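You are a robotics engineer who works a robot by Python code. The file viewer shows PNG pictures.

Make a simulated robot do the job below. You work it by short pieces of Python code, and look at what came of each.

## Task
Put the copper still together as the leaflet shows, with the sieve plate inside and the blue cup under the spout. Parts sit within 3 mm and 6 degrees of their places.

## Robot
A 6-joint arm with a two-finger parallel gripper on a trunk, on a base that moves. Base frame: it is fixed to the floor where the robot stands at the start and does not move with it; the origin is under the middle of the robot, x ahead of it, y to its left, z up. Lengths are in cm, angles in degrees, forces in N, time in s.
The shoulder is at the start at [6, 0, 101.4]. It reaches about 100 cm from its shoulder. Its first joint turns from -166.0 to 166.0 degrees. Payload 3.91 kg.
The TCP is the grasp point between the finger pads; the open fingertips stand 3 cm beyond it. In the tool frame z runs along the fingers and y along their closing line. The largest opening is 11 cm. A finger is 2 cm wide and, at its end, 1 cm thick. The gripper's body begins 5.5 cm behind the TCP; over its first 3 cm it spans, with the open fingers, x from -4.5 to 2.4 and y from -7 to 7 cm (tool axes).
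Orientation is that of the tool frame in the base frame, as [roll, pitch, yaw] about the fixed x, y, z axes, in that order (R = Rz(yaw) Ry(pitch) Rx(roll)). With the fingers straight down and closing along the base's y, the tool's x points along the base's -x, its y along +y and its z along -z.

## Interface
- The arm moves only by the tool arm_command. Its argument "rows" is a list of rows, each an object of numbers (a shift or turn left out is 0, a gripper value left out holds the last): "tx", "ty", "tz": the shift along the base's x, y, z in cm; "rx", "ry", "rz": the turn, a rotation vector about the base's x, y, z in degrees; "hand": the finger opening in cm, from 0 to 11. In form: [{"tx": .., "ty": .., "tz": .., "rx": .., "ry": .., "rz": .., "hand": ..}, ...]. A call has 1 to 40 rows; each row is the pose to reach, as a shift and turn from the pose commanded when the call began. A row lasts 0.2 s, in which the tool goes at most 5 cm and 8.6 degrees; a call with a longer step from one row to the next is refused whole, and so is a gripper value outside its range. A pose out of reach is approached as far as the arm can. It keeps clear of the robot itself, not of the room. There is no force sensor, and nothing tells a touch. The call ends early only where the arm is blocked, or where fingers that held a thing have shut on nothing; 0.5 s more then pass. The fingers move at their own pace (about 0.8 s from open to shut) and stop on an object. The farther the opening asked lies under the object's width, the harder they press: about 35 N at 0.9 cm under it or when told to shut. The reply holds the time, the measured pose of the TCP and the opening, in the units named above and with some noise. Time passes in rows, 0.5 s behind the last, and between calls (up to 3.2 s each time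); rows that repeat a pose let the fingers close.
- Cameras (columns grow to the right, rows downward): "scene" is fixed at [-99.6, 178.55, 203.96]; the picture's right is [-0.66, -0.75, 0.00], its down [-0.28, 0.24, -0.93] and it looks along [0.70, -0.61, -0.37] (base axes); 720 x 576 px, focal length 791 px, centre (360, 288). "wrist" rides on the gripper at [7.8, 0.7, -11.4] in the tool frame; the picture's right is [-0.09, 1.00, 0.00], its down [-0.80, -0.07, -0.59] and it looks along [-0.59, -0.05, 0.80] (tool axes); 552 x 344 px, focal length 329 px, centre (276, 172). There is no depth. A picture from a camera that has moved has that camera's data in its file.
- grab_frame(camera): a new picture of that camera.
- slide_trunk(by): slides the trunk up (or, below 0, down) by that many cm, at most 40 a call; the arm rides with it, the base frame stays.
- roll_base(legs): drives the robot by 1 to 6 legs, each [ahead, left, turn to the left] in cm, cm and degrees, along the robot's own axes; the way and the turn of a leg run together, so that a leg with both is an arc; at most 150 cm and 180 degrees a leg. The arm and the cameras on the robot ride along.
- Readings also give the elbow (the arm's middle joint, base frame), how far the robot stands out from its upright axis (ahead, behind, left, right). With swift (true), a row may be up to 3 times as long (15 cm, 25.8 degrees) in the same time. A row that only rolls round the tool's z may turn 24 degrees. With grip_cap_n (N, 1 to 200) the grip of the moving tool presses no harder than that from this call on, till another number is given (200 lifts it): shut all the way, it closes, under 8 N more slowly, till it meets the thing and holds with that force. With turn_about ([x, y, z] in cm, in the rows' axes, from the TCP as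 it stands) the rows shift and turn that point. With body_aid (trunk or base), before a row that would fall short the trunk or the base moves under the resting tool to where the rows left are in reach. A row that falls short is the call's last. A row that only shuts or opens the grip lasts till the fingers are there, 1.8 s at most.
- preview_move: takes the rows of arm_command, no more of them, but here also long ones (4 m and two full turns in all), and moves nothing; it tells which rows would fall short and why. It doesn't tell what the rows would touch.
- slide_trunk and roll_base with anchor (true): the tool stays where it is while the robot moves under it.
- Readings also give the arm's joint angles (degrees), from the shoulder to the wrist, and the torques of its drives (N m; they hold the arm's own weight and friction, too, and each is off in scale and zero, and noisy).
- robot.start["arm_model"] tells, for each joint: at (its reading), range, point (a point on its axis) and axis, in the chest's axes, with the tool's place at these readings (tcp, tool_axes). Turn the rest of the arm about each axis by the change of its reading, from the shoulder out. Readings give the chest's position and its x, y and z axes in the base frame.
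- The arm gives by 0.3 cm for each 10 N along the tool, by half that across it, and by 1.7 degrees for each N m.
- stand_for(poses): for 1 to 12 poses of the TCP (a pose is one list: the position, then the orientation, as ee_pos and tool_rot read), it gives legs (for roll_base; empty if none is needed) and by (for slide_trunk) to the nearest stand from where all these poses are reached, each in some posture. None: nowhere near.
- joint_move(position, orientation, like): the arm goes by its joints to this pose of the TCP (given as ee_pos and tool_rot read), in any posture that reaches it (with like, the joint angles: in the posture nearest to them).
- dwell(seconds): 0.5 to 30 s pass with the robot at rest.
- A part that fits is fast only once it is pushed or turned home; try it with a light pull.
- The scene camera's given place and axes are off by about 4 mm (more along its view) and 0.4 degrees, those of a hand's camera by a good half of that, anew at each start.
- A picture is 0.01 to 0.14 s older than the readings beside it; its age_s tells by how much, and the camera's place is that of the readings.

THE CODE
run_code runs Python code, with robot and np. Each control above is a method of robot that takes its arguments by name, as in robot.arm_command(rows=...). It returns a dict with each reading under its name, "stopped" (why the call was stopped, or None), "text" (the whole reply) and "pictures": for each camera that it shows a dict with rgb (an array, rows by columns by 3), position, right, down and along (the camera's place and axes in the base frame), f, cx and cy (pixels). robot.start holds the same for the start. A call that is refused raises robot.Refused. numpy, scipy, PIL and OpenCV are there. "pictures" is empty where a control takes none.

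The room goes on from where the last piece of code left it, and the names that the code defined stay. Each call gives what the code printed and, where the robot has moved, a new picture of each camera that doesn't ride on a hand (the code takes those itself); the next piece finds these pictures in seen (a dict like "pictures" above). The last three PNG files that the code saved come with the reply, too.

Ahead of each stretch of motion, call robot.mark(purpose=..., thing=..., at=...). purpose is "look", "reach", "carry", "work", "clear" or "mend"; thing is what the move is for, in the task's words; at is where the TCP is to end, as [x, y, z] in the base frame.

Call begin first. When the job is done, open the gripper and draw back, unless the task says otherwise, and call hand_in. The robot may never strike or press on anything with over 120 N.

Request:
begin()

```text
The code runs in /workdir/runs/start0.
time_s: 0.0
ee_pos: [47.5, -17.2, 110.38]
tool_rot: [180.0, 0.0, -179.9]
grip_width: 11.0
joint angles: [14.0, 20.3, 0.0, 82.1, 0.0, 77.6, -14.0]
joint torques: [1.18, -13.3, -0.16, -8.17, -0.99, 0.08, 0.0]
elbow: [15.74, -2.65, 143.46]
trunk travel left (down, up): [-42.9, 11.1]
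robot x, y, heading: [0.12, 0.33, -0.0]
stands out: [53.4, 28.0, 28.0, 28.0]
chest position: [0.06, -0.1, 101.48]
chest axes: [[1.0, 0.0, -0.0007], [0.0, 1.0, 0.0004], [0.0007, -0.0004, 1.0]]
at 0 s; pictures: scene
```

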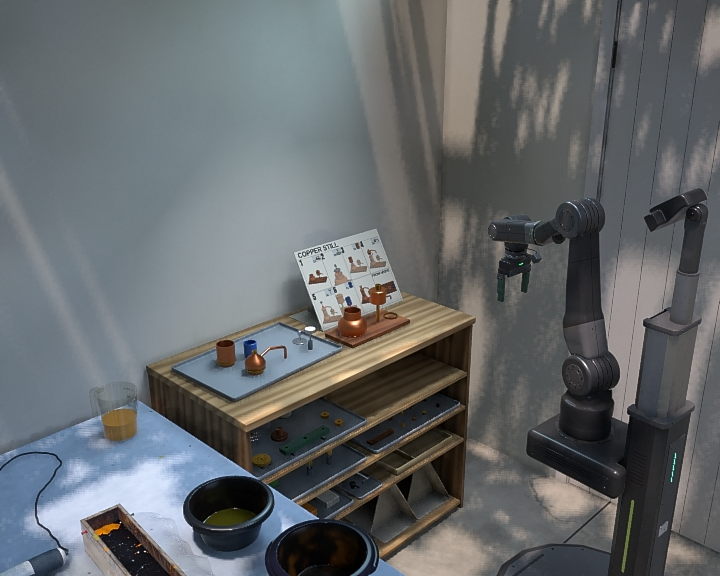

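```python
from PIL import Image
import cv2, os
print(robot.start.keys())
for k,v in robot.start.items():
    if k not in('pictures','text'): print(k,v)
s=robot.start['pictures']['scene']
print({k:v for k,v in s.items() if k!='rgb'})
im=Image.fromarray(s['rgb'])
im.crop((150,210,480,440)).resize((1320,920),Image.LANCZOS).save('s0.png')
r=robot.grab_frame(camera='wrist')
w=r['pictures']['wrist']
print({k:v for k,v in w.items() if k!='rgb'})
Image.fromarray(w['rgb']).resize((1104,688),Image.LANCZOS).save('w0.png')
```

```text
dict_keys(['stopped', 'text', 'time_s', 'ee_pos', 'tool_rot', 'grip_width', 'joint angles', 'joint torques', 'elbow', 'trunk travel left (down, up)', 'robot x, y, heading', 'stands out', 'chest position', 'chest axes', 'pictures', 'arm_model'])
stopped None
time_s 0.0
ee_pos [47.5, -17.2, 110.38]
tool_rot [180.0, 0.0, -179.9]
grip_width 11.0
joint angles [14.0, 20.3, 0.0, 82.1, 0.0, 77.6, -14.0]
joint torques [1.18, -13.3, -0.16, -8.17, -0.99, 0.08, 0.0]
elbow [15.74, -2.65, 143.46]
trunk travel left (down, up) [-42.9, 11.1]
robot x, y, heading [0.12, 0.33, -0.0]
stands out [53.4, 28.0, 28.0, 28.0]
chest position [0.06, -0.1, 101.48]
chest axes [[1.0, 0.0, -0.0007], [0.0, 1.0, 0.0004], [0.0007, -0.0004, 1.0]]
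arm_model {'at': [14.03, 20.3, 0.0, 82.11, 0.0, 77.59, -14.03], 'range': [[-164.0, 164.0], [-84.0, 118.0], [0.0, 0.0], [2.0, 152.0], [-164.0, 164.0], [-115.0, 115.0], [-172.0, 172.0]], 'point': [[5.94, 0.03, -17.98], [5.93, 0.04, 0.02], [10.26, -1.04, 12.12], [15.82, -2.42, 42.09], [25.7, -4.89, 34.74], [47.32, -17.01, 29.5], [47.32, -17.01, 22.5]], 'axis': [[0.0007, -0.0004, -1.0], [0.2425, 0.9701, -0.0002], [0.0, 0.0, 0.0], [0.2425, 0.9701, -0.0002], [0.9476, -0.2369, -0.2141], [0.2425, 0.9702, -0.0003], [0.0007, -0.0004, -1.0]], 'slides': [False, False, False, False, False, False, False], 'tcp': [47.33, -17.02, 9.0], 'tool_axes': [[-1.0, 0.0, -0.0007], [0.0, 1.0, -0.0004], [0.0007, -0.0004, -1.0]]}
{'position': array([-99.6 , 178.55, 203.96]), 'right': array([-0.6595, -0.7517,  0.    ]), 'down': array([-0.2786,  0.2444, -0.9288]), 'along': array([ 0.6982, -0.6125, -0.3706]), 'f': 791.3, 'cx': 360.0, 'cy': 288.0, 'age_s': 0.077}
{'position': array([ 39.77, -16.28, 121.78]), 'right': array([8.690e-02, 9.962e-01, 8.000e-04]), 'down': array([ 0.801 , -0.0704,  0.5945]), 'along': array([ 0.5923, -0.051 , -0.8041]), 'f': 328.8, 'cx': 276.0, 'cy': 172.0, 'age_s': 0.095}
at 0 s; pictures: s0.png, w0.png
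```

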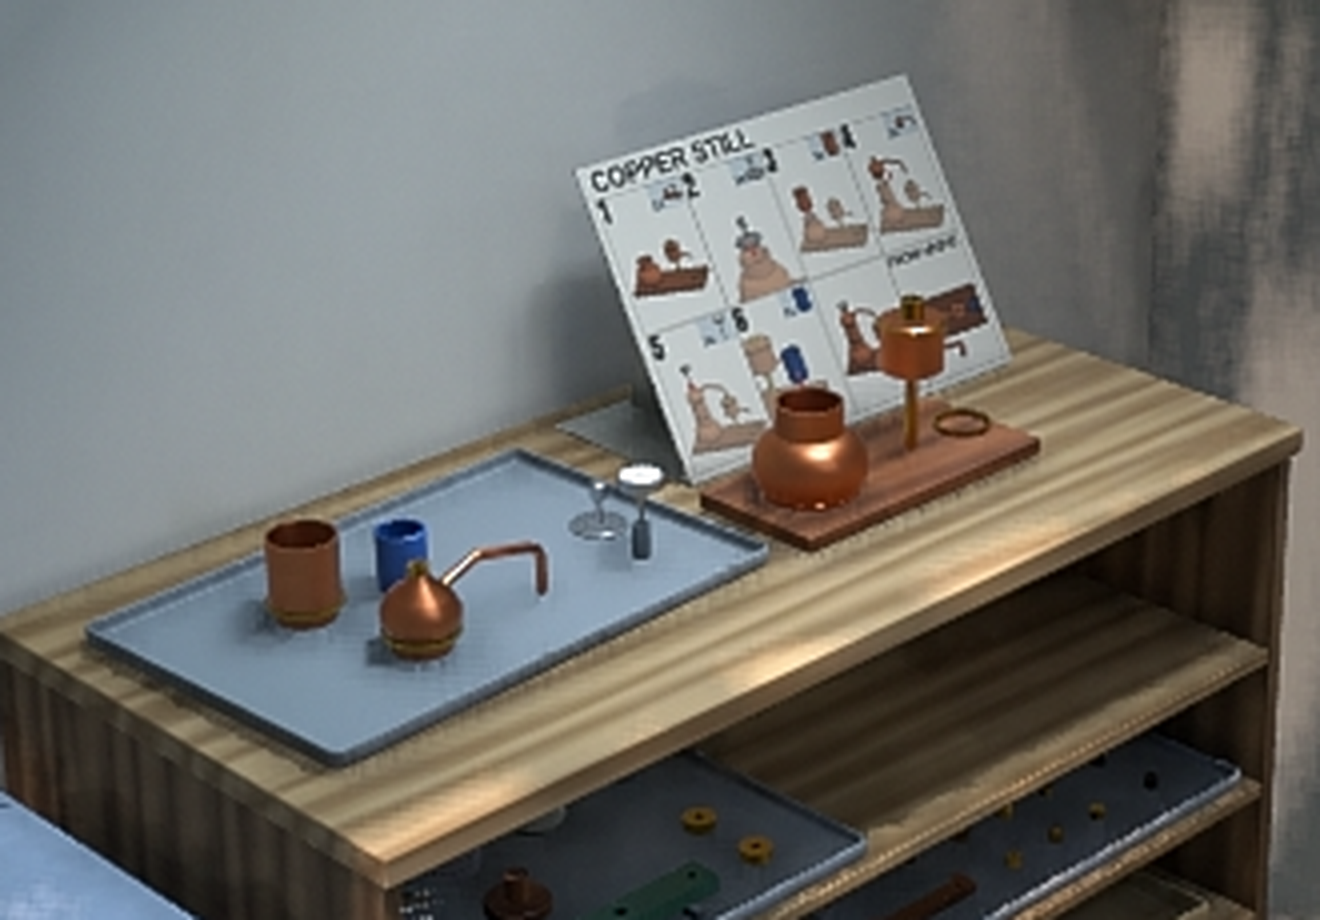

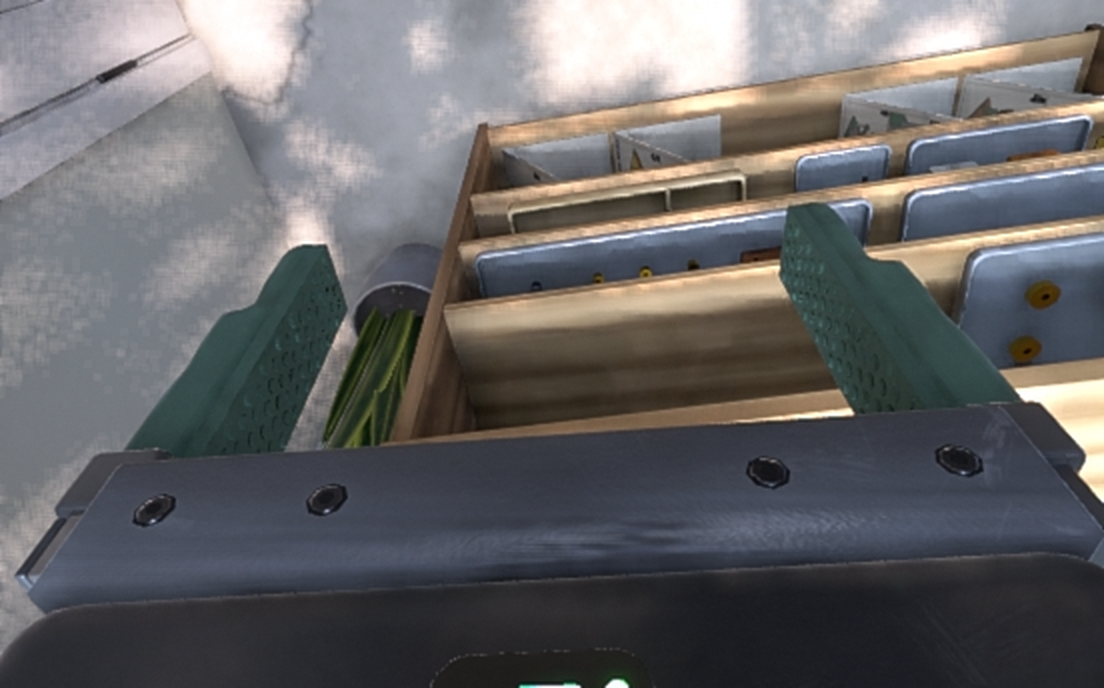

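```python
from scipy.spatial.transform import Rotation as Rot
from scipy.optimize import least_squares
def grab(cam,n=1):
    ps=[robot.grab_frame(camera=cam) for _ in range(n)]
    p=dict(ps[-1]['pictures'][cam])
    p['rgb']=np.mean([q['pictures'][cam]['rgb'].astype(float) for q in ps],0).round().astype(np.uint8)
    for k in('position','right','down','along'):
        p[k]=np.mean([q['pictures'][cam][k] for q in ps],0)
    if 'ee_pos' in ps[-1]:
        p['ee']=np.mean([q['ee_pos'] for q in ps],0); p['rot']=ps[-1]['tool_rot']
    p['t']=ps[-1].get('time_s')
    return p
def ray(p,u,v):
    d=p['along']+p['right']*(u-p['cx'])/p['f']+p['down']*(v-p['cy'])/p['f']
    return np.array(p['position'],float),d/np.linalg.norm(d)
def onz(p,u,v,z):
    o,d=ray(p,u,v); return o+d*(z-o[2])/d[2]
def proj(p,X):
    X=np.asarray(X,float)-p['position']; z=X@p['along']
    return np.stack([p['cx']+p['f']*(X@p['right'])/z,p['cy']+p['f']*(X@p['down'])/z],-1)
def tri(obs):
    A=np.zeros((3,3));b=np.zeros(3)
    for p,u,v in obs:
        o,d=ray(p,u,v);M=np.eye(3)-np.outer(d,d);A+=M;b+=M@o
    X=np.linalg.solve(A,b)
    return X,[np.round(proj(p,X)-[u,v],1) for p,u,v in obs]
def crop(p,box,sc,name,grid=0,gamma=1):
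    a=p['rgb']
    if gamma!=1: a=(255*(a/255.)**gamma).astype(np.uint8)
    im=Image.fromarray(a).crop(box).resize((int((box[2]-box[0])*sc),int((box[3]-box[1])*sc)),Image.BICUBIC)
    im.save(name); return im
S0=grab('scene',12)
print(S0['t'],S0.keys())
crop(S0,(285,220,415,355),8,'s1.png')
crop(S0,(200,310,330,390),10,'s2.png')
W0=grab('wrist',3)
print(tri([(S0,466,373),(W0,222,153)]))
print(tri([(S0,465,405),(W0,229,121)]))
print(tri([(S0,463,505),(W0,241,62)]))
```

```text
None dict_keys(['position', 'right', 'down', 'along', 'f', 'cx', 'cy', 'age_s', 'rgb', 't'])
(array([ 78.57433612, -31.94191363,  59.88686514]), [array([-0.9, -0.6]), array([-0.9, -1.6])])
(array([ 78.01879632, -31.85324757,  45.89051304]), [array([-0.8, -0.4]), array([-0.7, -1.1])])
(array([ 77.89973744, -33.18771548,  -2.10815804]), [array([-2. , -0.7]), array([-1.4, -2. ])])
at 0 s; pictures: s1.png, s2.png
```

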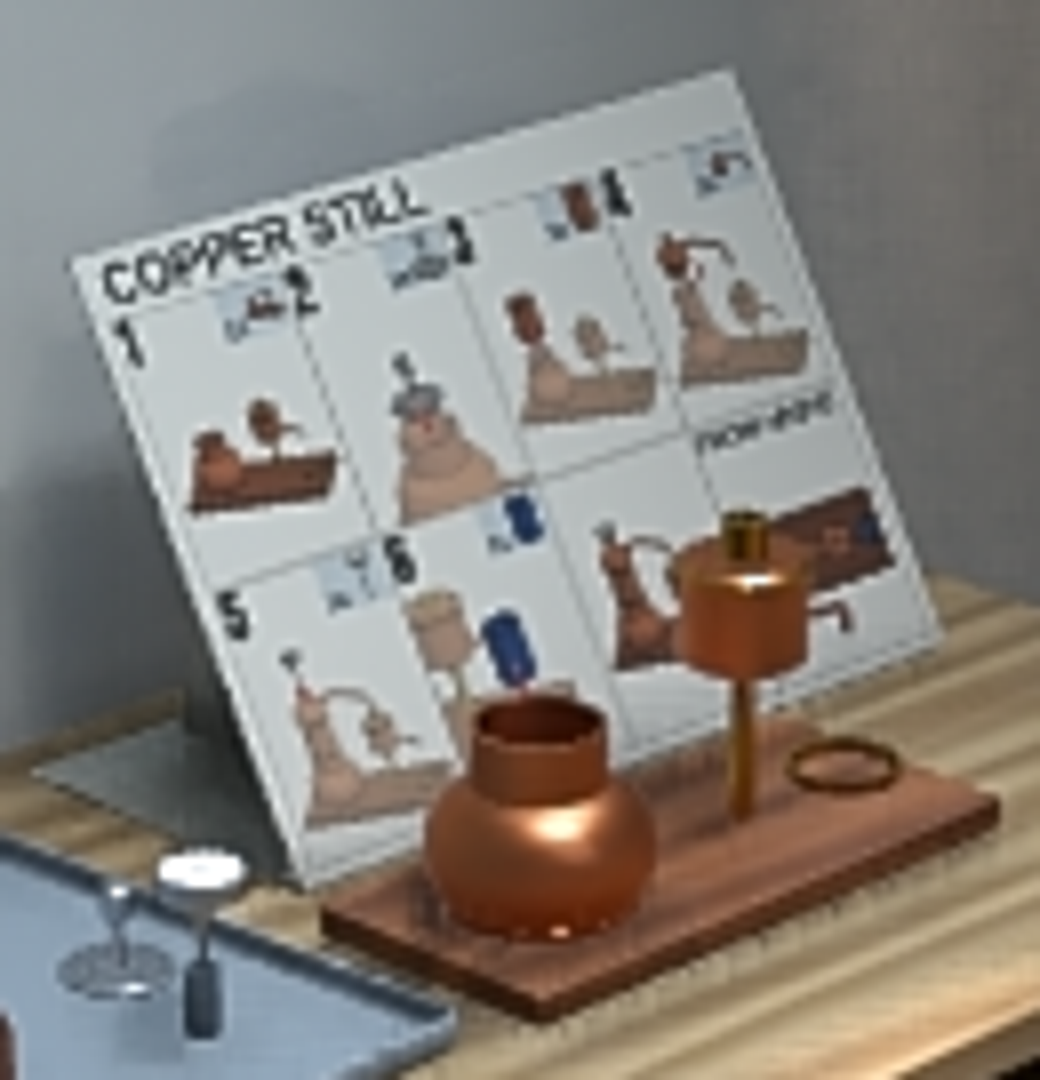

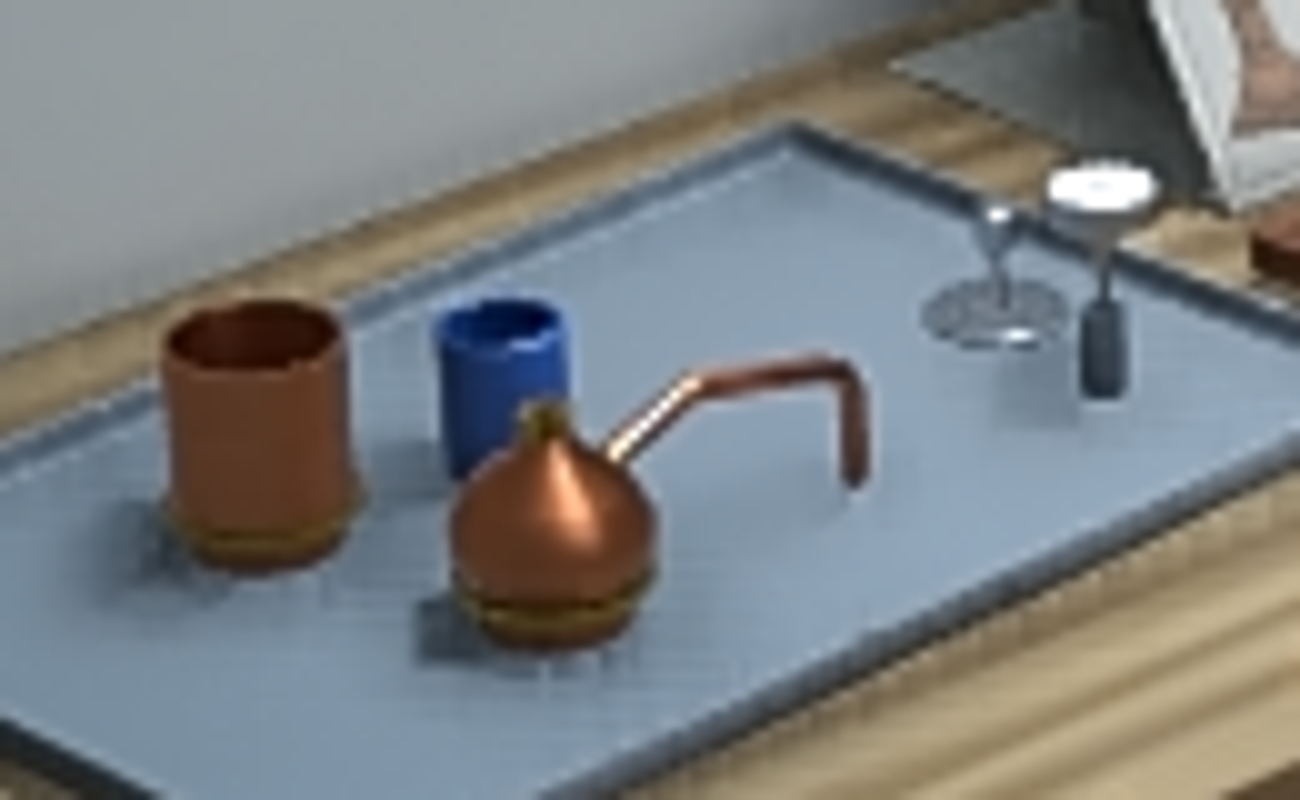

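```python
for z in (76,78,80,82):
    print(z,[np.round(onz(S0,u,v,z),1)[:2] for u,v in [(475,317.5),(246.5,425),(146,366),(405,292)]])
z=79
for n,(u,v) in dict(col=(225.7,365),cup=(250.3,357),helm=(255,372.5),sieve=(299.7,341.5),thermo=(310.4,349.3),b1=(352.5,347.5),b2=(410,323),b3=(325.3,336.5),leafL=(323,330.5),leafR=(403,299.5),t1=(234,401),t2=(341,348),t3=(279,323),t4=(171,369)).items():
    print(n,np.round(onz(S0,u,v,z),1))
for n,(u,v) in dict(pot=(352.5,334),cond=(377.6,322.3),ring=(390.5,315.7)).items(): print(n,np.round(onz(S0,u,v,z+1.6),1))
for z in (70,75,80,85,90): print('table',z,[np.round(onz(S0,u,v,z),1)[:2] for u,v in [(138,401),(402,574)]])
print([np.round(onz(S0,u,v,0),1)[:2] for u,v in [(463,505),(385,560)]])
```

```text
76 [array([ 87.3, -46.5]), array([79.7, 67.2]), array([135.5,  71.9]), array([125.2, -44.4])]
78 [array([ 84.4, -43. ]), array([76.9, 69. ]), array([131.8,  73.6]), array([121.7, -41. ])]
80 [array([ 81.5, -39.4]), array([74.1, 70.7]), array([128.1,  75.3]), array([118.2, -37.5])]
82 [array([ 78.6, -35.9]), array([71.3, 72.4]), array([124.5,  76.9]), array([114.6, -34. ])]
col [112.7  53.5  79. ]
cup [112.2  43.8  79. ]
helm [101.5  49.1  79. ]
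sieve [110.8  23.2  79. ]
thermo [103.1  24.3  79. ]
b1 [94.3 12.  79. ]
b2 [ 95.9 -18.5  79. ]
b3 [107.9  13.5  79. ]
leafL [112.6  10.9  79. ]
leafR [114.6 -32.9  79. ]
t1 [90.  64.8 79. ]
t2 [96.7 15.4 79. ]
t3 [129.1  19.3  79. ]
t4 [122.4  69.1  79. ]
pot [100.4   6.8  80.6]
cond [102.   -7.2  80.6]
ring [103.3 -15.1  80.6]
table 70 [array([124.9,  80.9]), array([ 7.1, 71.6])]
table 75 [array([116.5,  84.6]), array([ 3.1, 75.6])]
table 80 [array([108.2,  88.2]), array([-0.9, 79.6])]
table 85 [array([99.8, 91.9]), array([-4.9, 83.5])]
table 90 [array([91.4, 95.5]), array([-8.8, 87.5])]
[array([ 75.2, -31.3]), array([72.4, 15.3])]
at 0 s; pictures: none, as the robot has not moved
```

```python
z=83.3
for n,(u,v) in dict(col=(225.7,365),cup=(250.3,357),helm=(255,372.5),sieve=(299.7,341.5),thermo=(310.4,349.3),leafL=(323,330.5),leafR=(403,299.5)).items():
    print(n,np.round(onz(S0,u,v,z),1))
robot.mark(purpose='reach',thing='sieve plate',at=[82.5,8.5,110.4])
r=robot.roll_base(legs=[[35,26,0]])
print(r['text'])
W1=grab('wrist',5)
print({k:v for k,v in W1.items() if k!='rgb'})
crop(W1,(0,0,552,344),2.5,'w1.png')
```

```text
col [105.4  57.8  83.3]
cup [104.9  48.4  83.3]
helm [94.6 53.6 83.3]
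sieve [103.5  28.6  83.3]
thermo [96.1 29.6 83.3]
leafL [105.3  16.6  83.3]
leafR [107.2 -25.6  83.3]
time_s: 2.9
ee_pos: [82.56, 9.54, 110.21]
tool_rot: [180.0, 0.0, -179.4]
grip_width: 11.0
joint angles: [14.0, 20.3, 0.0, 82.1, 0.0, 77.6, -14.0]
joint torques: [0.46, -13.49, 0.11, -8.13, -0.95, 0.1, 0.01]
elbow: [50.92, 23.89, 143.54]
trunk travel left (down, up): [-42.9, 11.1]
robot x, y, heading: [34.66, 25.72, 0.8]
stands out: [53.5, 28.0, 28.0, 28.0]
chest position: [34.94, 26.03, 101.41]
chest axes: [[0.9999, 0.0127, -0.0008], [-0.0127, 0.9999, 0.0004], [0.0009, -0.0004, 1.0]]
{'position': array([ 74.77,  10.15, 121.77]), 'right': array([0.0759, 0.9971, 0.0011]), 'down': array([ 0.8033, -0.0617,  0.5924]), 'along': array([ 0.5908, -0.0441, -0.8057]), 'f': 328.8, 'cx': 276.0, 'cy': 172.0, 'age_s': 0.093, 't': None}
at 3 s; pictures: scene, w1.png
```

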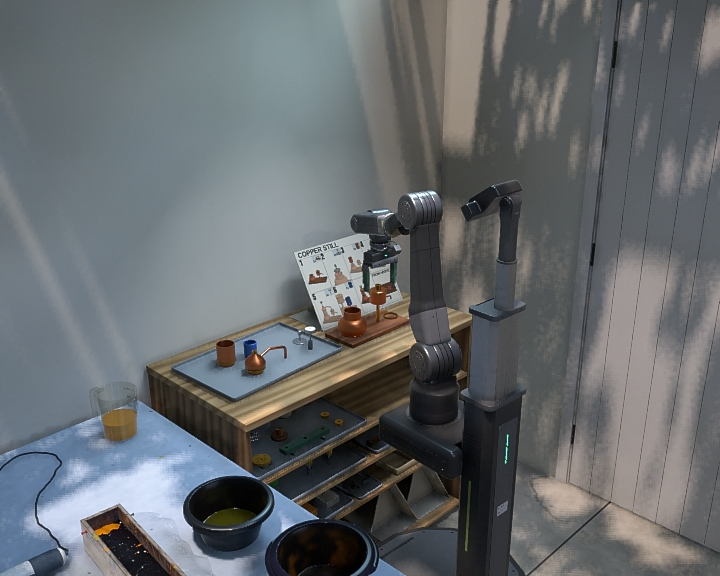

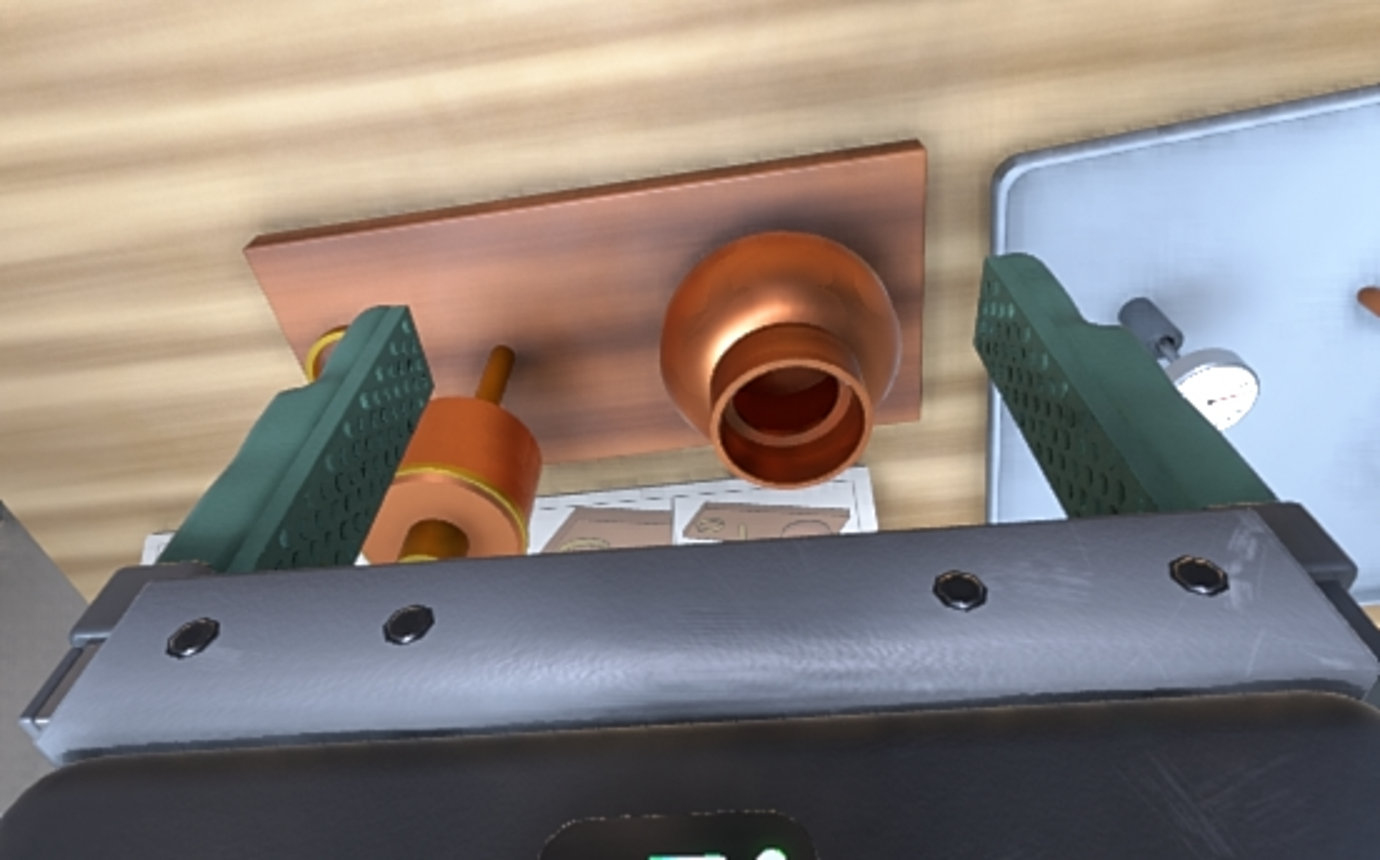

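```python
r=robot.grab_frame(camera='wrist'); print(r.keys()); print(r['text'])
for i in range(5):
    q=robot.grab_frame(camera='wrist')['pictures']['wrist']; print(q['position'],q['along'],q['right'])
crop(W1,(250,80,380,210),8,'w1a.png')
S1=grab('scene',12)
crop(S1,(320,275,420,355),12,'s1a.png')
print(tri([(S0,352.6,309.8),(W1,316.4,169.5)]))
print(tri([(S0,352.6,344.5),(W1,370.3,59)]))
print(tri([(S0,409.8,319.5),(W1,97.5,99.5)]))
print(tri([(S0,325.2,333.5),(W1,367.8,167.8)]))
```

```text
dict_keys(['stopped', 'text', 'taken', 'pictures'])
taken
[ 74.77  10.15 121.77] [ 0.5908 -0.0441 -0.8057] [0.0759 0.9971 0.0011]
[ 74.77  10.15 121.77] [ 0.5908 -0.0441 -0.8057] [0.0759 0.9971 0.0011]
[ 74.77  10.15 121.77] [ 0.5908 -0.0441 -0.8057] [0.0759 0.9971 0.0011]
[ 74.77  10.15 121.77] [ 0.5908 -0.0441 -0.8057] [0.0759 0.9971 0.0011]
[ 74.77  10.15 121.77] [ 0.5908 -0.0441 -0.8057] [0.0759 0.9971 0.0011]
(array([94.29158401, 12.53497013, 94.26046722]), [array([-1.4, -1. ]), array([-2.9, -5. ])])
(array([86.43653064, 19.27574749, 85.60176724]), [array([-1.2, -0.6]), array([-2.5, -3.4])])
(array([ 89.77039895, -12.46578996,  84.36523177]), [array([ 0.6, -0.1]), array([2.1, 0.9])])
(array([100.66177023,  20.15450868,  85.45358569]), [array([-1.9, -1.6]), array([-3.1, -5.7])])
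at 3 s; pictures: w1a.png, s1a.png
```

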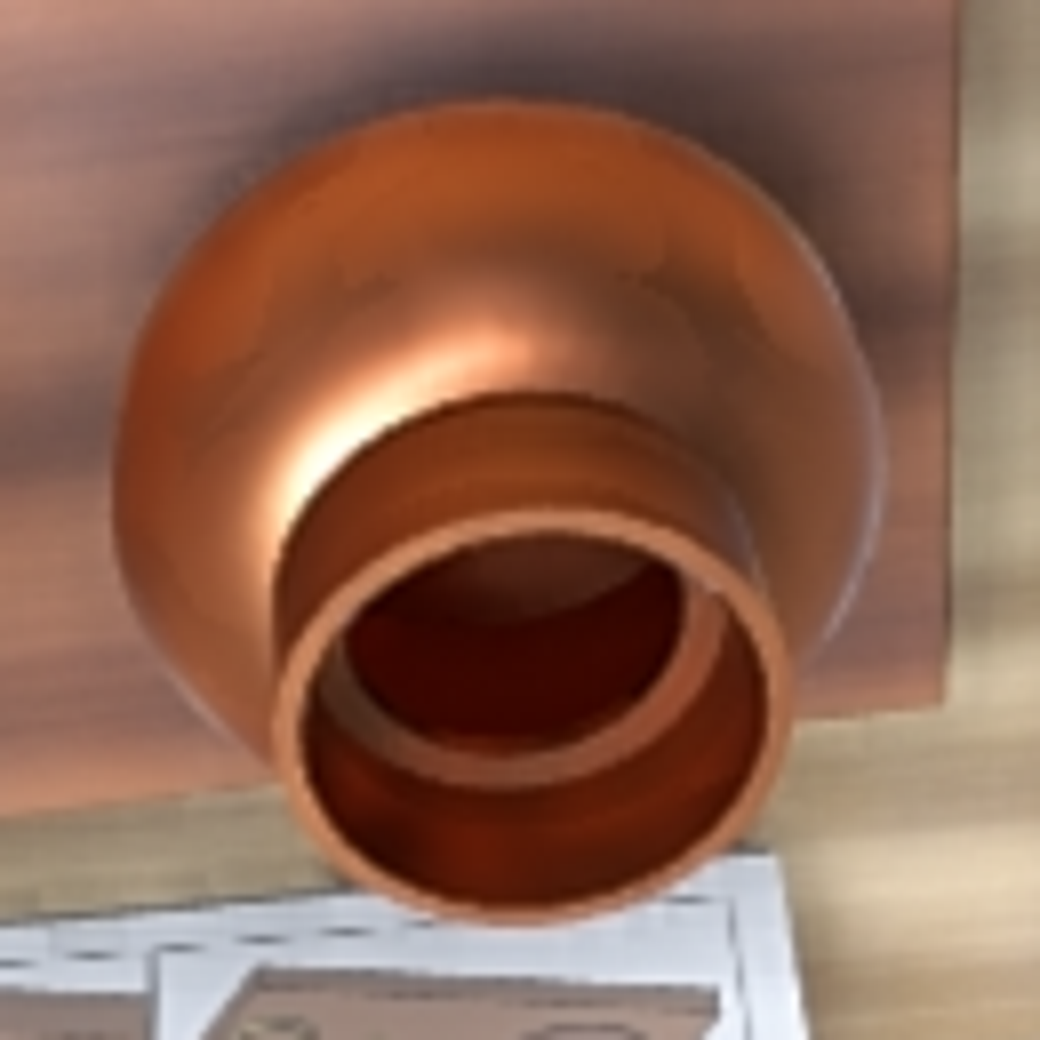

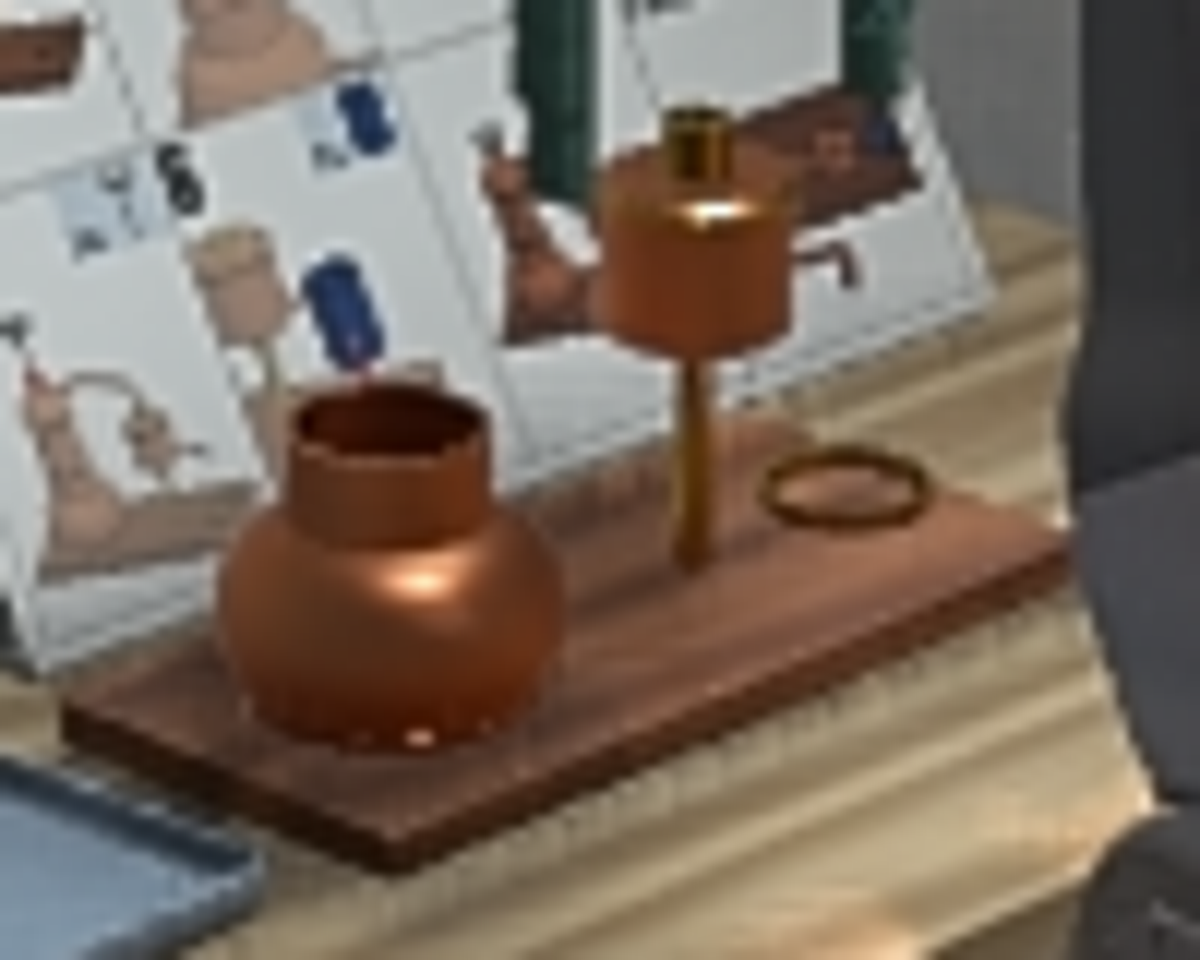

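```python
R0=np.array([[-1.,0,0],[0,1,0],[0,0,-1]])
def camR(p): 
    M=np.stack([p['right'],p['down'],p['along']],1); U,_,V=np.linalg.svd(M); return U@V
Rtc=R0.T@camR(W0); ptc=np.array([7.8,0.7,-11.4])
def toolpose(p):
    R=camR(p)@Rtc.T; return p['position']-R@ptc,R
def ori(yaw=0,pitch=0,roll=0):
    # pitch>0: the fingers point ahead; yaw about base z; roll about the tool's z
    return Rot.from_euler('z',yaw,degrees=True).as_matrix()@Rot.from_euler('y',-pitch,degrees=True).as_matrix()@R0@Rot.from_euler('z',roll,degrees=True).as_matrix()
CP,CR=toolpose(W1); CH=11.0
print(CP,Rot.from_matrix(CR).as_euler('xyz',degrees=True))
def mkrows(poses):
    rows=[]
    for P,R,h in poses:
        t=P-CP; rv=Rot.from_matrix(R@CR.T).as_rotvec(degrees=True)
        d=dict(tx=float(t[0]),ty=float(t[1]),tz=float(t[2]),rx=float(rv[0]),ry=float(rv[1]),rz=float(rv[2]))
        if h is not None: d['hand']=float(h)
        rows.append(d)
    return rows
def plan(wps,step=3.5,astep=6.5,blend=0.0):
    # wps: list of (P,R,hand); smooth path with eased ends and rounded corners
    K=[(CP.copy(),CR.copy(),None)]
    for P,R,h in wps: K.append((np.array(P,float),K[-1][1] if R is None else R,h))
    L=[max(np.linalg.norm(b[0]-a[0])/step,np.degrees(Rot.from_matrix(b[1]@a[1].T).magnitude())/astep,1e-6) for a,b in zip(K,K[1:])]
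    C=np.r_[0,np.cumsum(L)]
    def at(s):
        s=min(max(s,0),C[-1]); i=min(np.searchsorted(C,s,side='right')-1,len(L)-1); u=(s-C[i])/L[i]; a,b=K[i],K[i+1]
        return a[0]+(b[0]-a[0])*u,Rot.from_rotvec(Rot.from_matrix(b[1]@a[1].T).as_rotvec()*u).as_matrix()@a[1],b[2]
    n=int(np.ceil(C[-1]+1.0)) if C[-1]>1 else 1
    w=np.ones(n)
    if n>2: w[0]=0.55;w[-1]=0.45
    ss=np.cumsum(w)/w.sum()*C[-1]; out=[]
    for s in ss:
        P,R,h=at(s); b=min(blend,s,C[-1]-s)
        if b>1e-6: P=np.mean([at(s+e)[0] for e in np.linspace(-b,b,9)],0)
        out.append((P,R,h))
    return out
LOG=[]
def run(poses,**kw):
    global CP,CR,CH
    r=robot.arm_command(rows=mkrows(poses),**kw)
    CP,CR=poses[-1][0].copy(),poses[-1][1].copy()
    for q in poses:
        if q[2] is not None: CH=q[2]
    w=grab('wrist',4); w['grip']=r['grip_width']; w['tq']=r['joint torques']; w['q']=r['joint angles']; w['cmd']=CP.copy()
    P,R=toolpose(w); LOG.append(w)
    print('#%d'%(len(LOG)-1),'t',r['time_s'],'stopped',r['stopped'],'ee',r['ee_pos'],'tcp(cam)',np.round(P,2),'err',np.round(P-CP,2),'rot err',np.round(Rot.from_matrix(R@CR.T).as_rotvec(degrees=True),2),'grip',r['grip_width'],'\n  q',r['joint angles'],'tq',r['joint torques'])
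    if r['stopped']: print(r['text'])
    return w
def go(wps,step=3.5,astep=6.5,blend=0.0,**kw): return run(plan(wps,step,astep,blend),**kw)
def prev(wps,**kw): print(robot.preview_move(rows=mkrows(plan(wps,**kw)))['text'])
def vcam(P,R):
    M=R@Rtc
    return dict(position=np.array(P)+R@ptc,right=M[:,0],down=M[:,1],along=M[:,2],f=328.8,cx=276.,cy=172.)
leaf=np.array([[105.3,16.6,83.5],[107.2,-25.6,83.5],[119,17.5,109.5],[121,-24.7,109.5],[95.6,-1,102],[94.3,12.5,94],[96.7,-8.8,85]])
for P,R in [([86,3,114],ori(-10,30)),([86,3,114],ori(-10,33)),([88,2,114],ori(-10,30))]:
    print(np.round(proj(vcam(P,R),leaf)).tolist())
prev([([88,2,114],ori(-10,30),None)])
```

```text
[ 82.54776782   9.54152604 110.34957588] [ 1.79973297e+02 -1.47919583e-01 -1.79364615e+02]
[[411.0, -15.0], [122.0, 66.0], [448.0, 218.0], [161.0, 250.0], [252.0, 87.0], [401.0, -33.0], [187.0, -15.0]]
[[413.0, -32.0], [118.0, 52.0], [445.0, 206.0], [162.0, 237.0], [251.0, 77.0], [404.0, -48.0], [183.0, -32.0]]
[[422.0, -32.0], [119.0, 56.0], [460.0, 213.0], [160.0, 247.0], [256.0, 69.0], [417.0, -60.0], [187.0, -34.0]]
every row is in reach
at 3 s; pictures: scene
```

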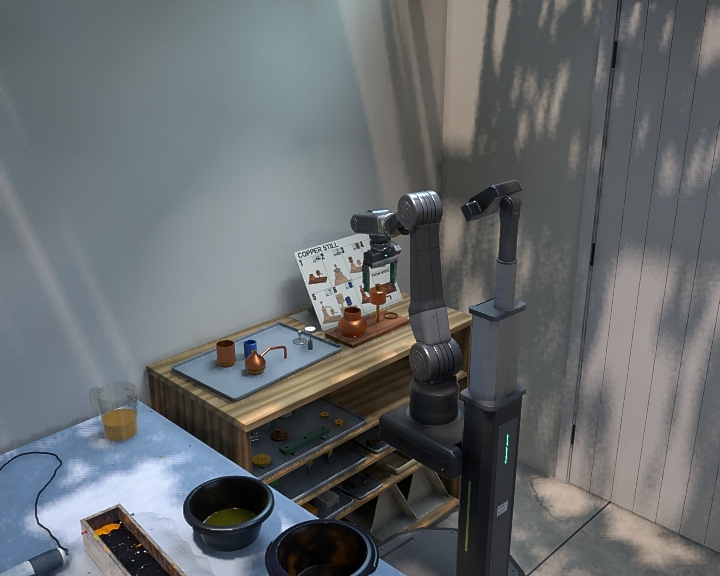

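```python
for P,R in [([90,-2,121],ori(2,20)),([88,-2,121],ori(2,22)),([88,0,121],ori(-2,24)),([90,0,123],ori(-2,22)),([92,-2,122],ori(2,20))]:
    print(np.round(proj(vcam(P,R),leaf)).tolist())
```

```text
[[403.0, 2.0], [117.0, 32.0], [429.0, 209.0], [123.0, 230.0], [283.0, 21.0], [418.0, -47.0], [213.0, -48.0]]
[[400.0, 5.0], [119.0, 34.0], [423.0, 207.0], [130.0, 227.0], [283.0, 33.0], [414.0, -36.0], [214.0, -42.0]]
[[398.0, -15.0], [117.0, 34.0], [426.0, 195.0], [137.0, 223.0], [267.0, 27.0], [402.0, -57.0], [201.0, -49.0]]
[[396.0, -25.0], [117.0, 25.0], [427.0, 183.0], [133.0, 214.0], [264.0, 2.0], [400.0, -78.0], [200.0, -62.0]]
[[405.0, -16.0], [112.0, 16.0], [432.0, 195.0], [119.0, 217.0], [282.0, -7.0], [422.0, -76.0], [210.0, -71.0]]
at 3 s; pictures: none, as the robot has not moved
```

```python
robot.mark(purpose='look',thing='leaflet',at=[88,0,120])
W2=go([([88,0,120],ori(0,21),None)])
W2=dict(W2); W2['rgb']=grab('wrist',12)['rgb']
im=crop(W2,(0,0,552,260),2.8,'w2.png'); im.rotate(180).save('w2.png')
im=crop(W2,(80,0,280,240),5.5,'w2a.png'); im.rotate(180).save('w2a.png')
im=crop(W2,(240,0,440,240),5.5,'w2b.png'); im.rotate(180).save('w2b.png')
```

```text
#0 t 4.7 stopped None ee [87.98, -0.13, 119.96] tcp(cam) [ 8.8110e+01 -1.0000e-01  1.2002e+02] err [ 0.11 -0.1   0.02] rot err [ 0.02 -0.3   0.1 ] grip 11.0 
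  q [26.2, 21.1, 0.0, 66.0, 9.4, 73.7, -26.8] tq [0.42, -15.26, 0.0, -8.54, -0.88, -0.41, 0.04]
at 5 s; pictures: scene, w2.png, w2a.png, w2b.png
```

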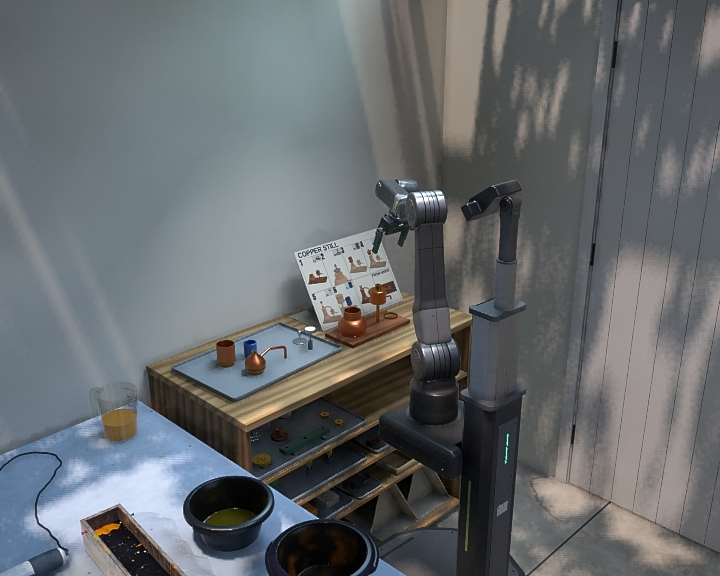

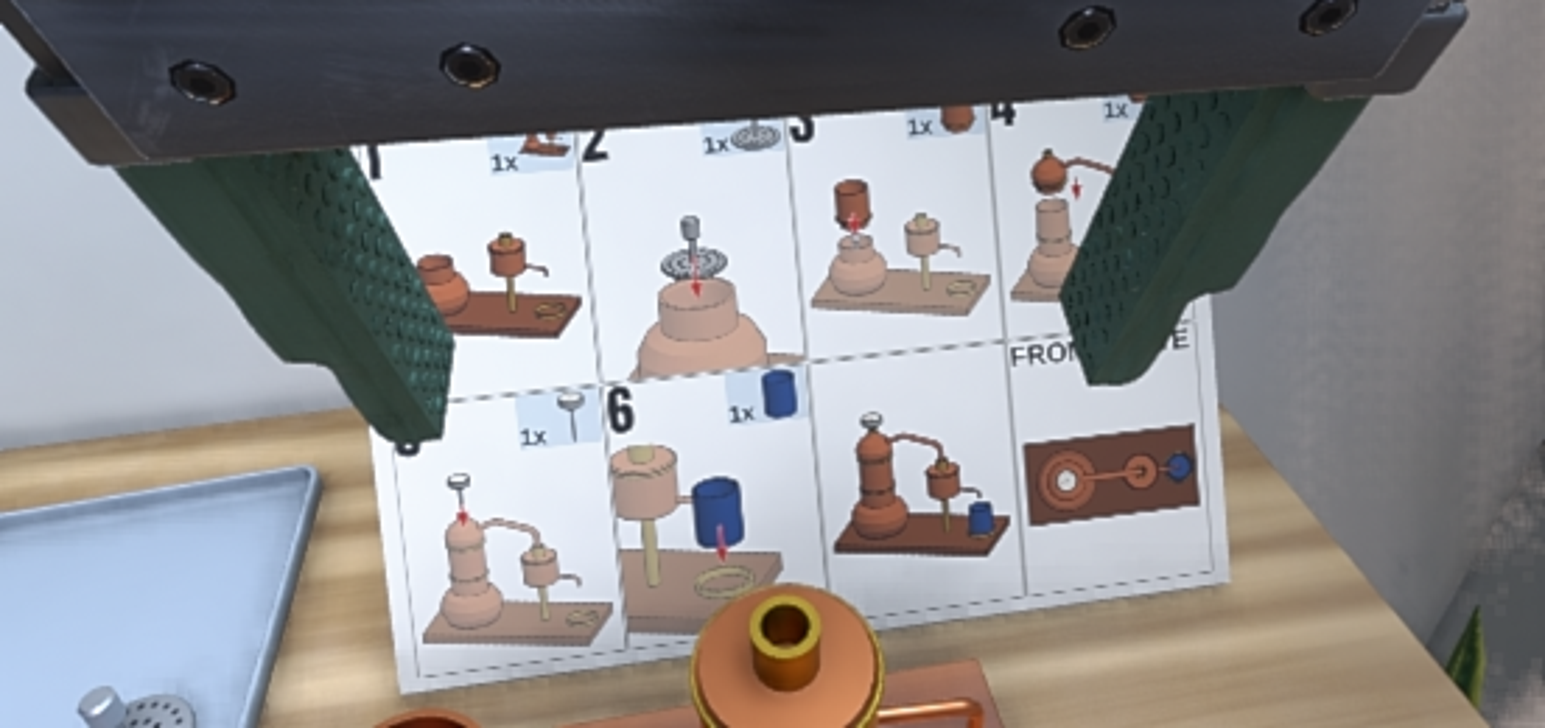

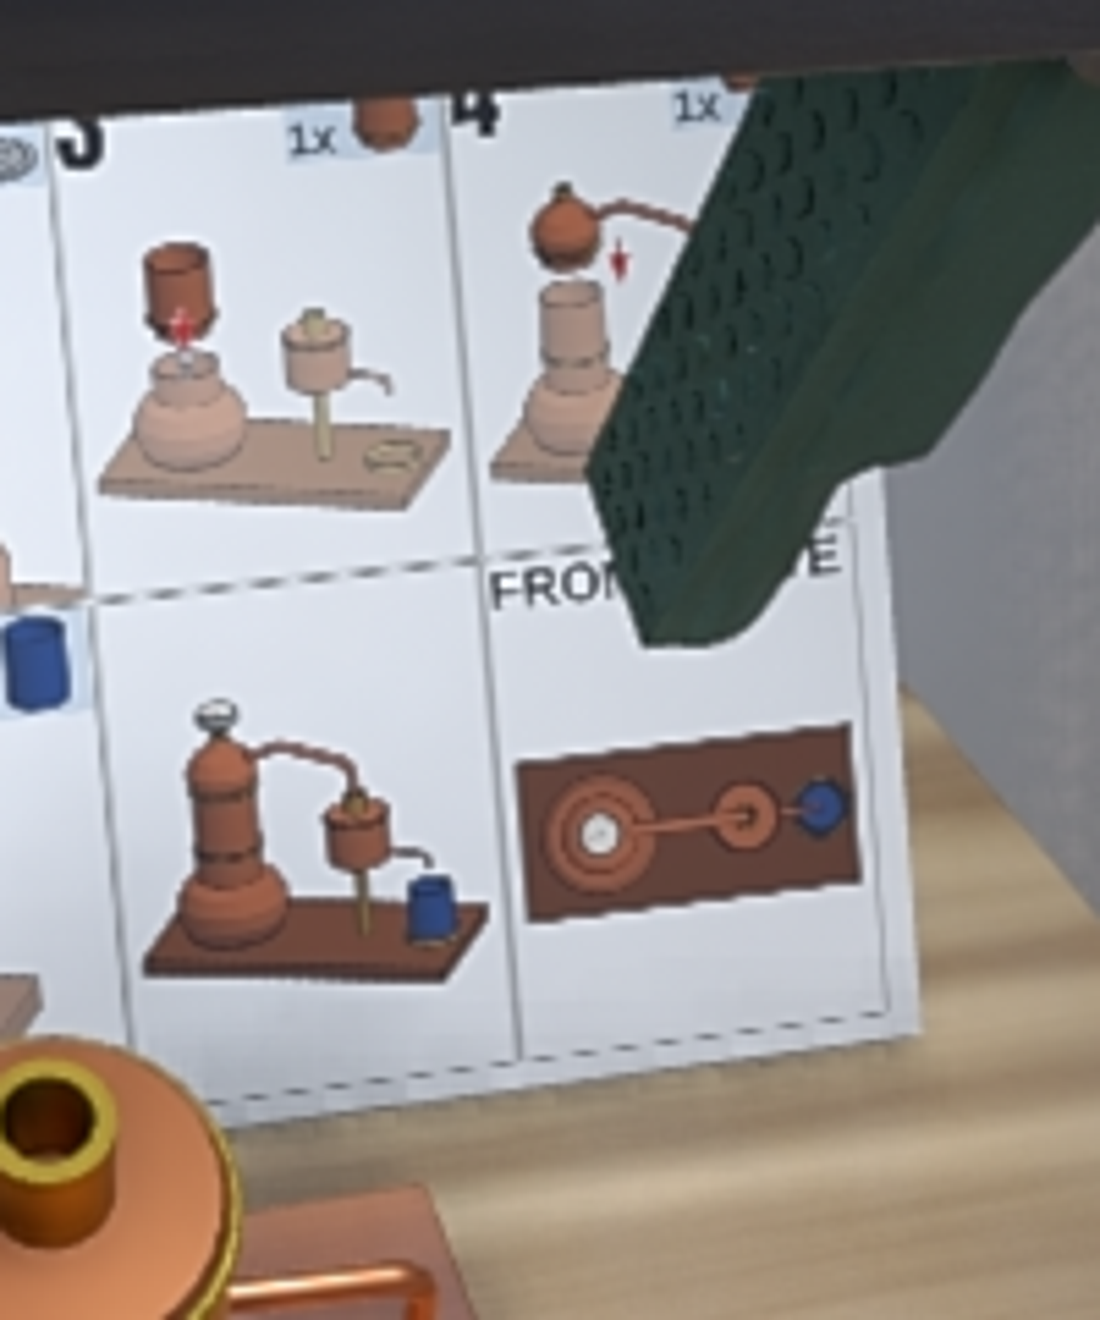

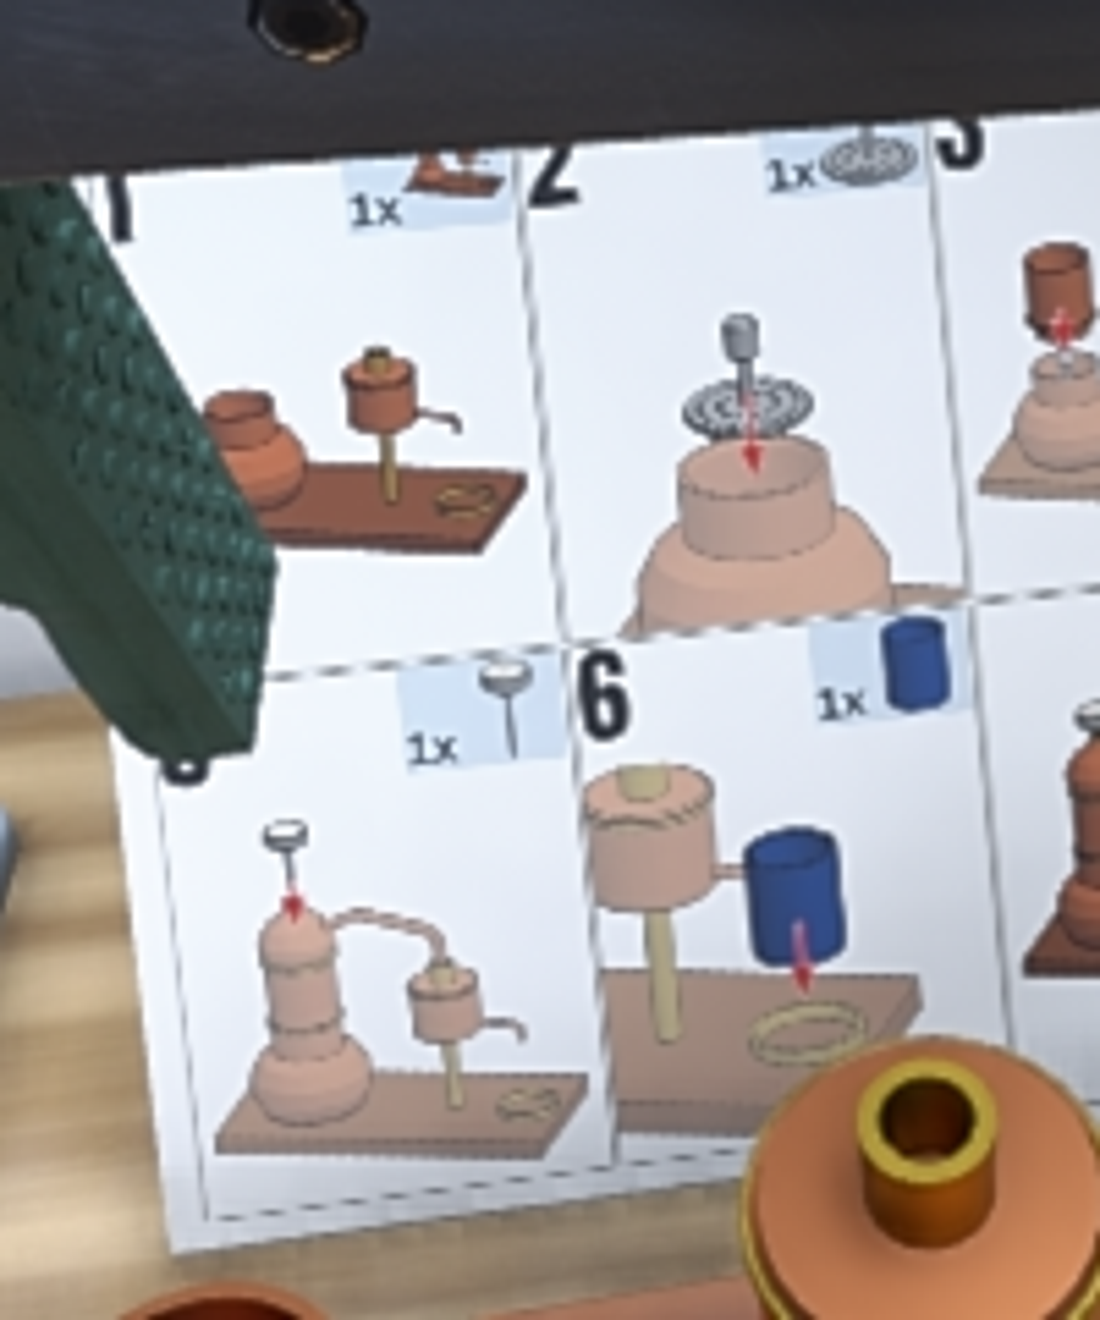

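```python
robot.mark(purpose='reach',thing='sieve plate',at=[103.5,28.6,89])
W3=go([([92.5,10.5,111.5],ori(0,0),5)])
crop(W3,(0,0,552,260),2.8,'w3.png')
```

```text
#1 t 6.4 stopped None ee [92.39, 10.47, 111.55] tcp(cam) [ 92.33  10.49 111.62] err [-0.17 -0.01  0.12] rot err [ 0.03 -0.28 -0.13] grip 5.0 
  q [10.6, 31.2, 0.0, 64.7, 0.1, 83.7, -9.9] tq [0.99, -18.1, 0.07, -8.78, -1.11, 0.12, 0.06]
at 6 s; pictures: scene, w3.png
```

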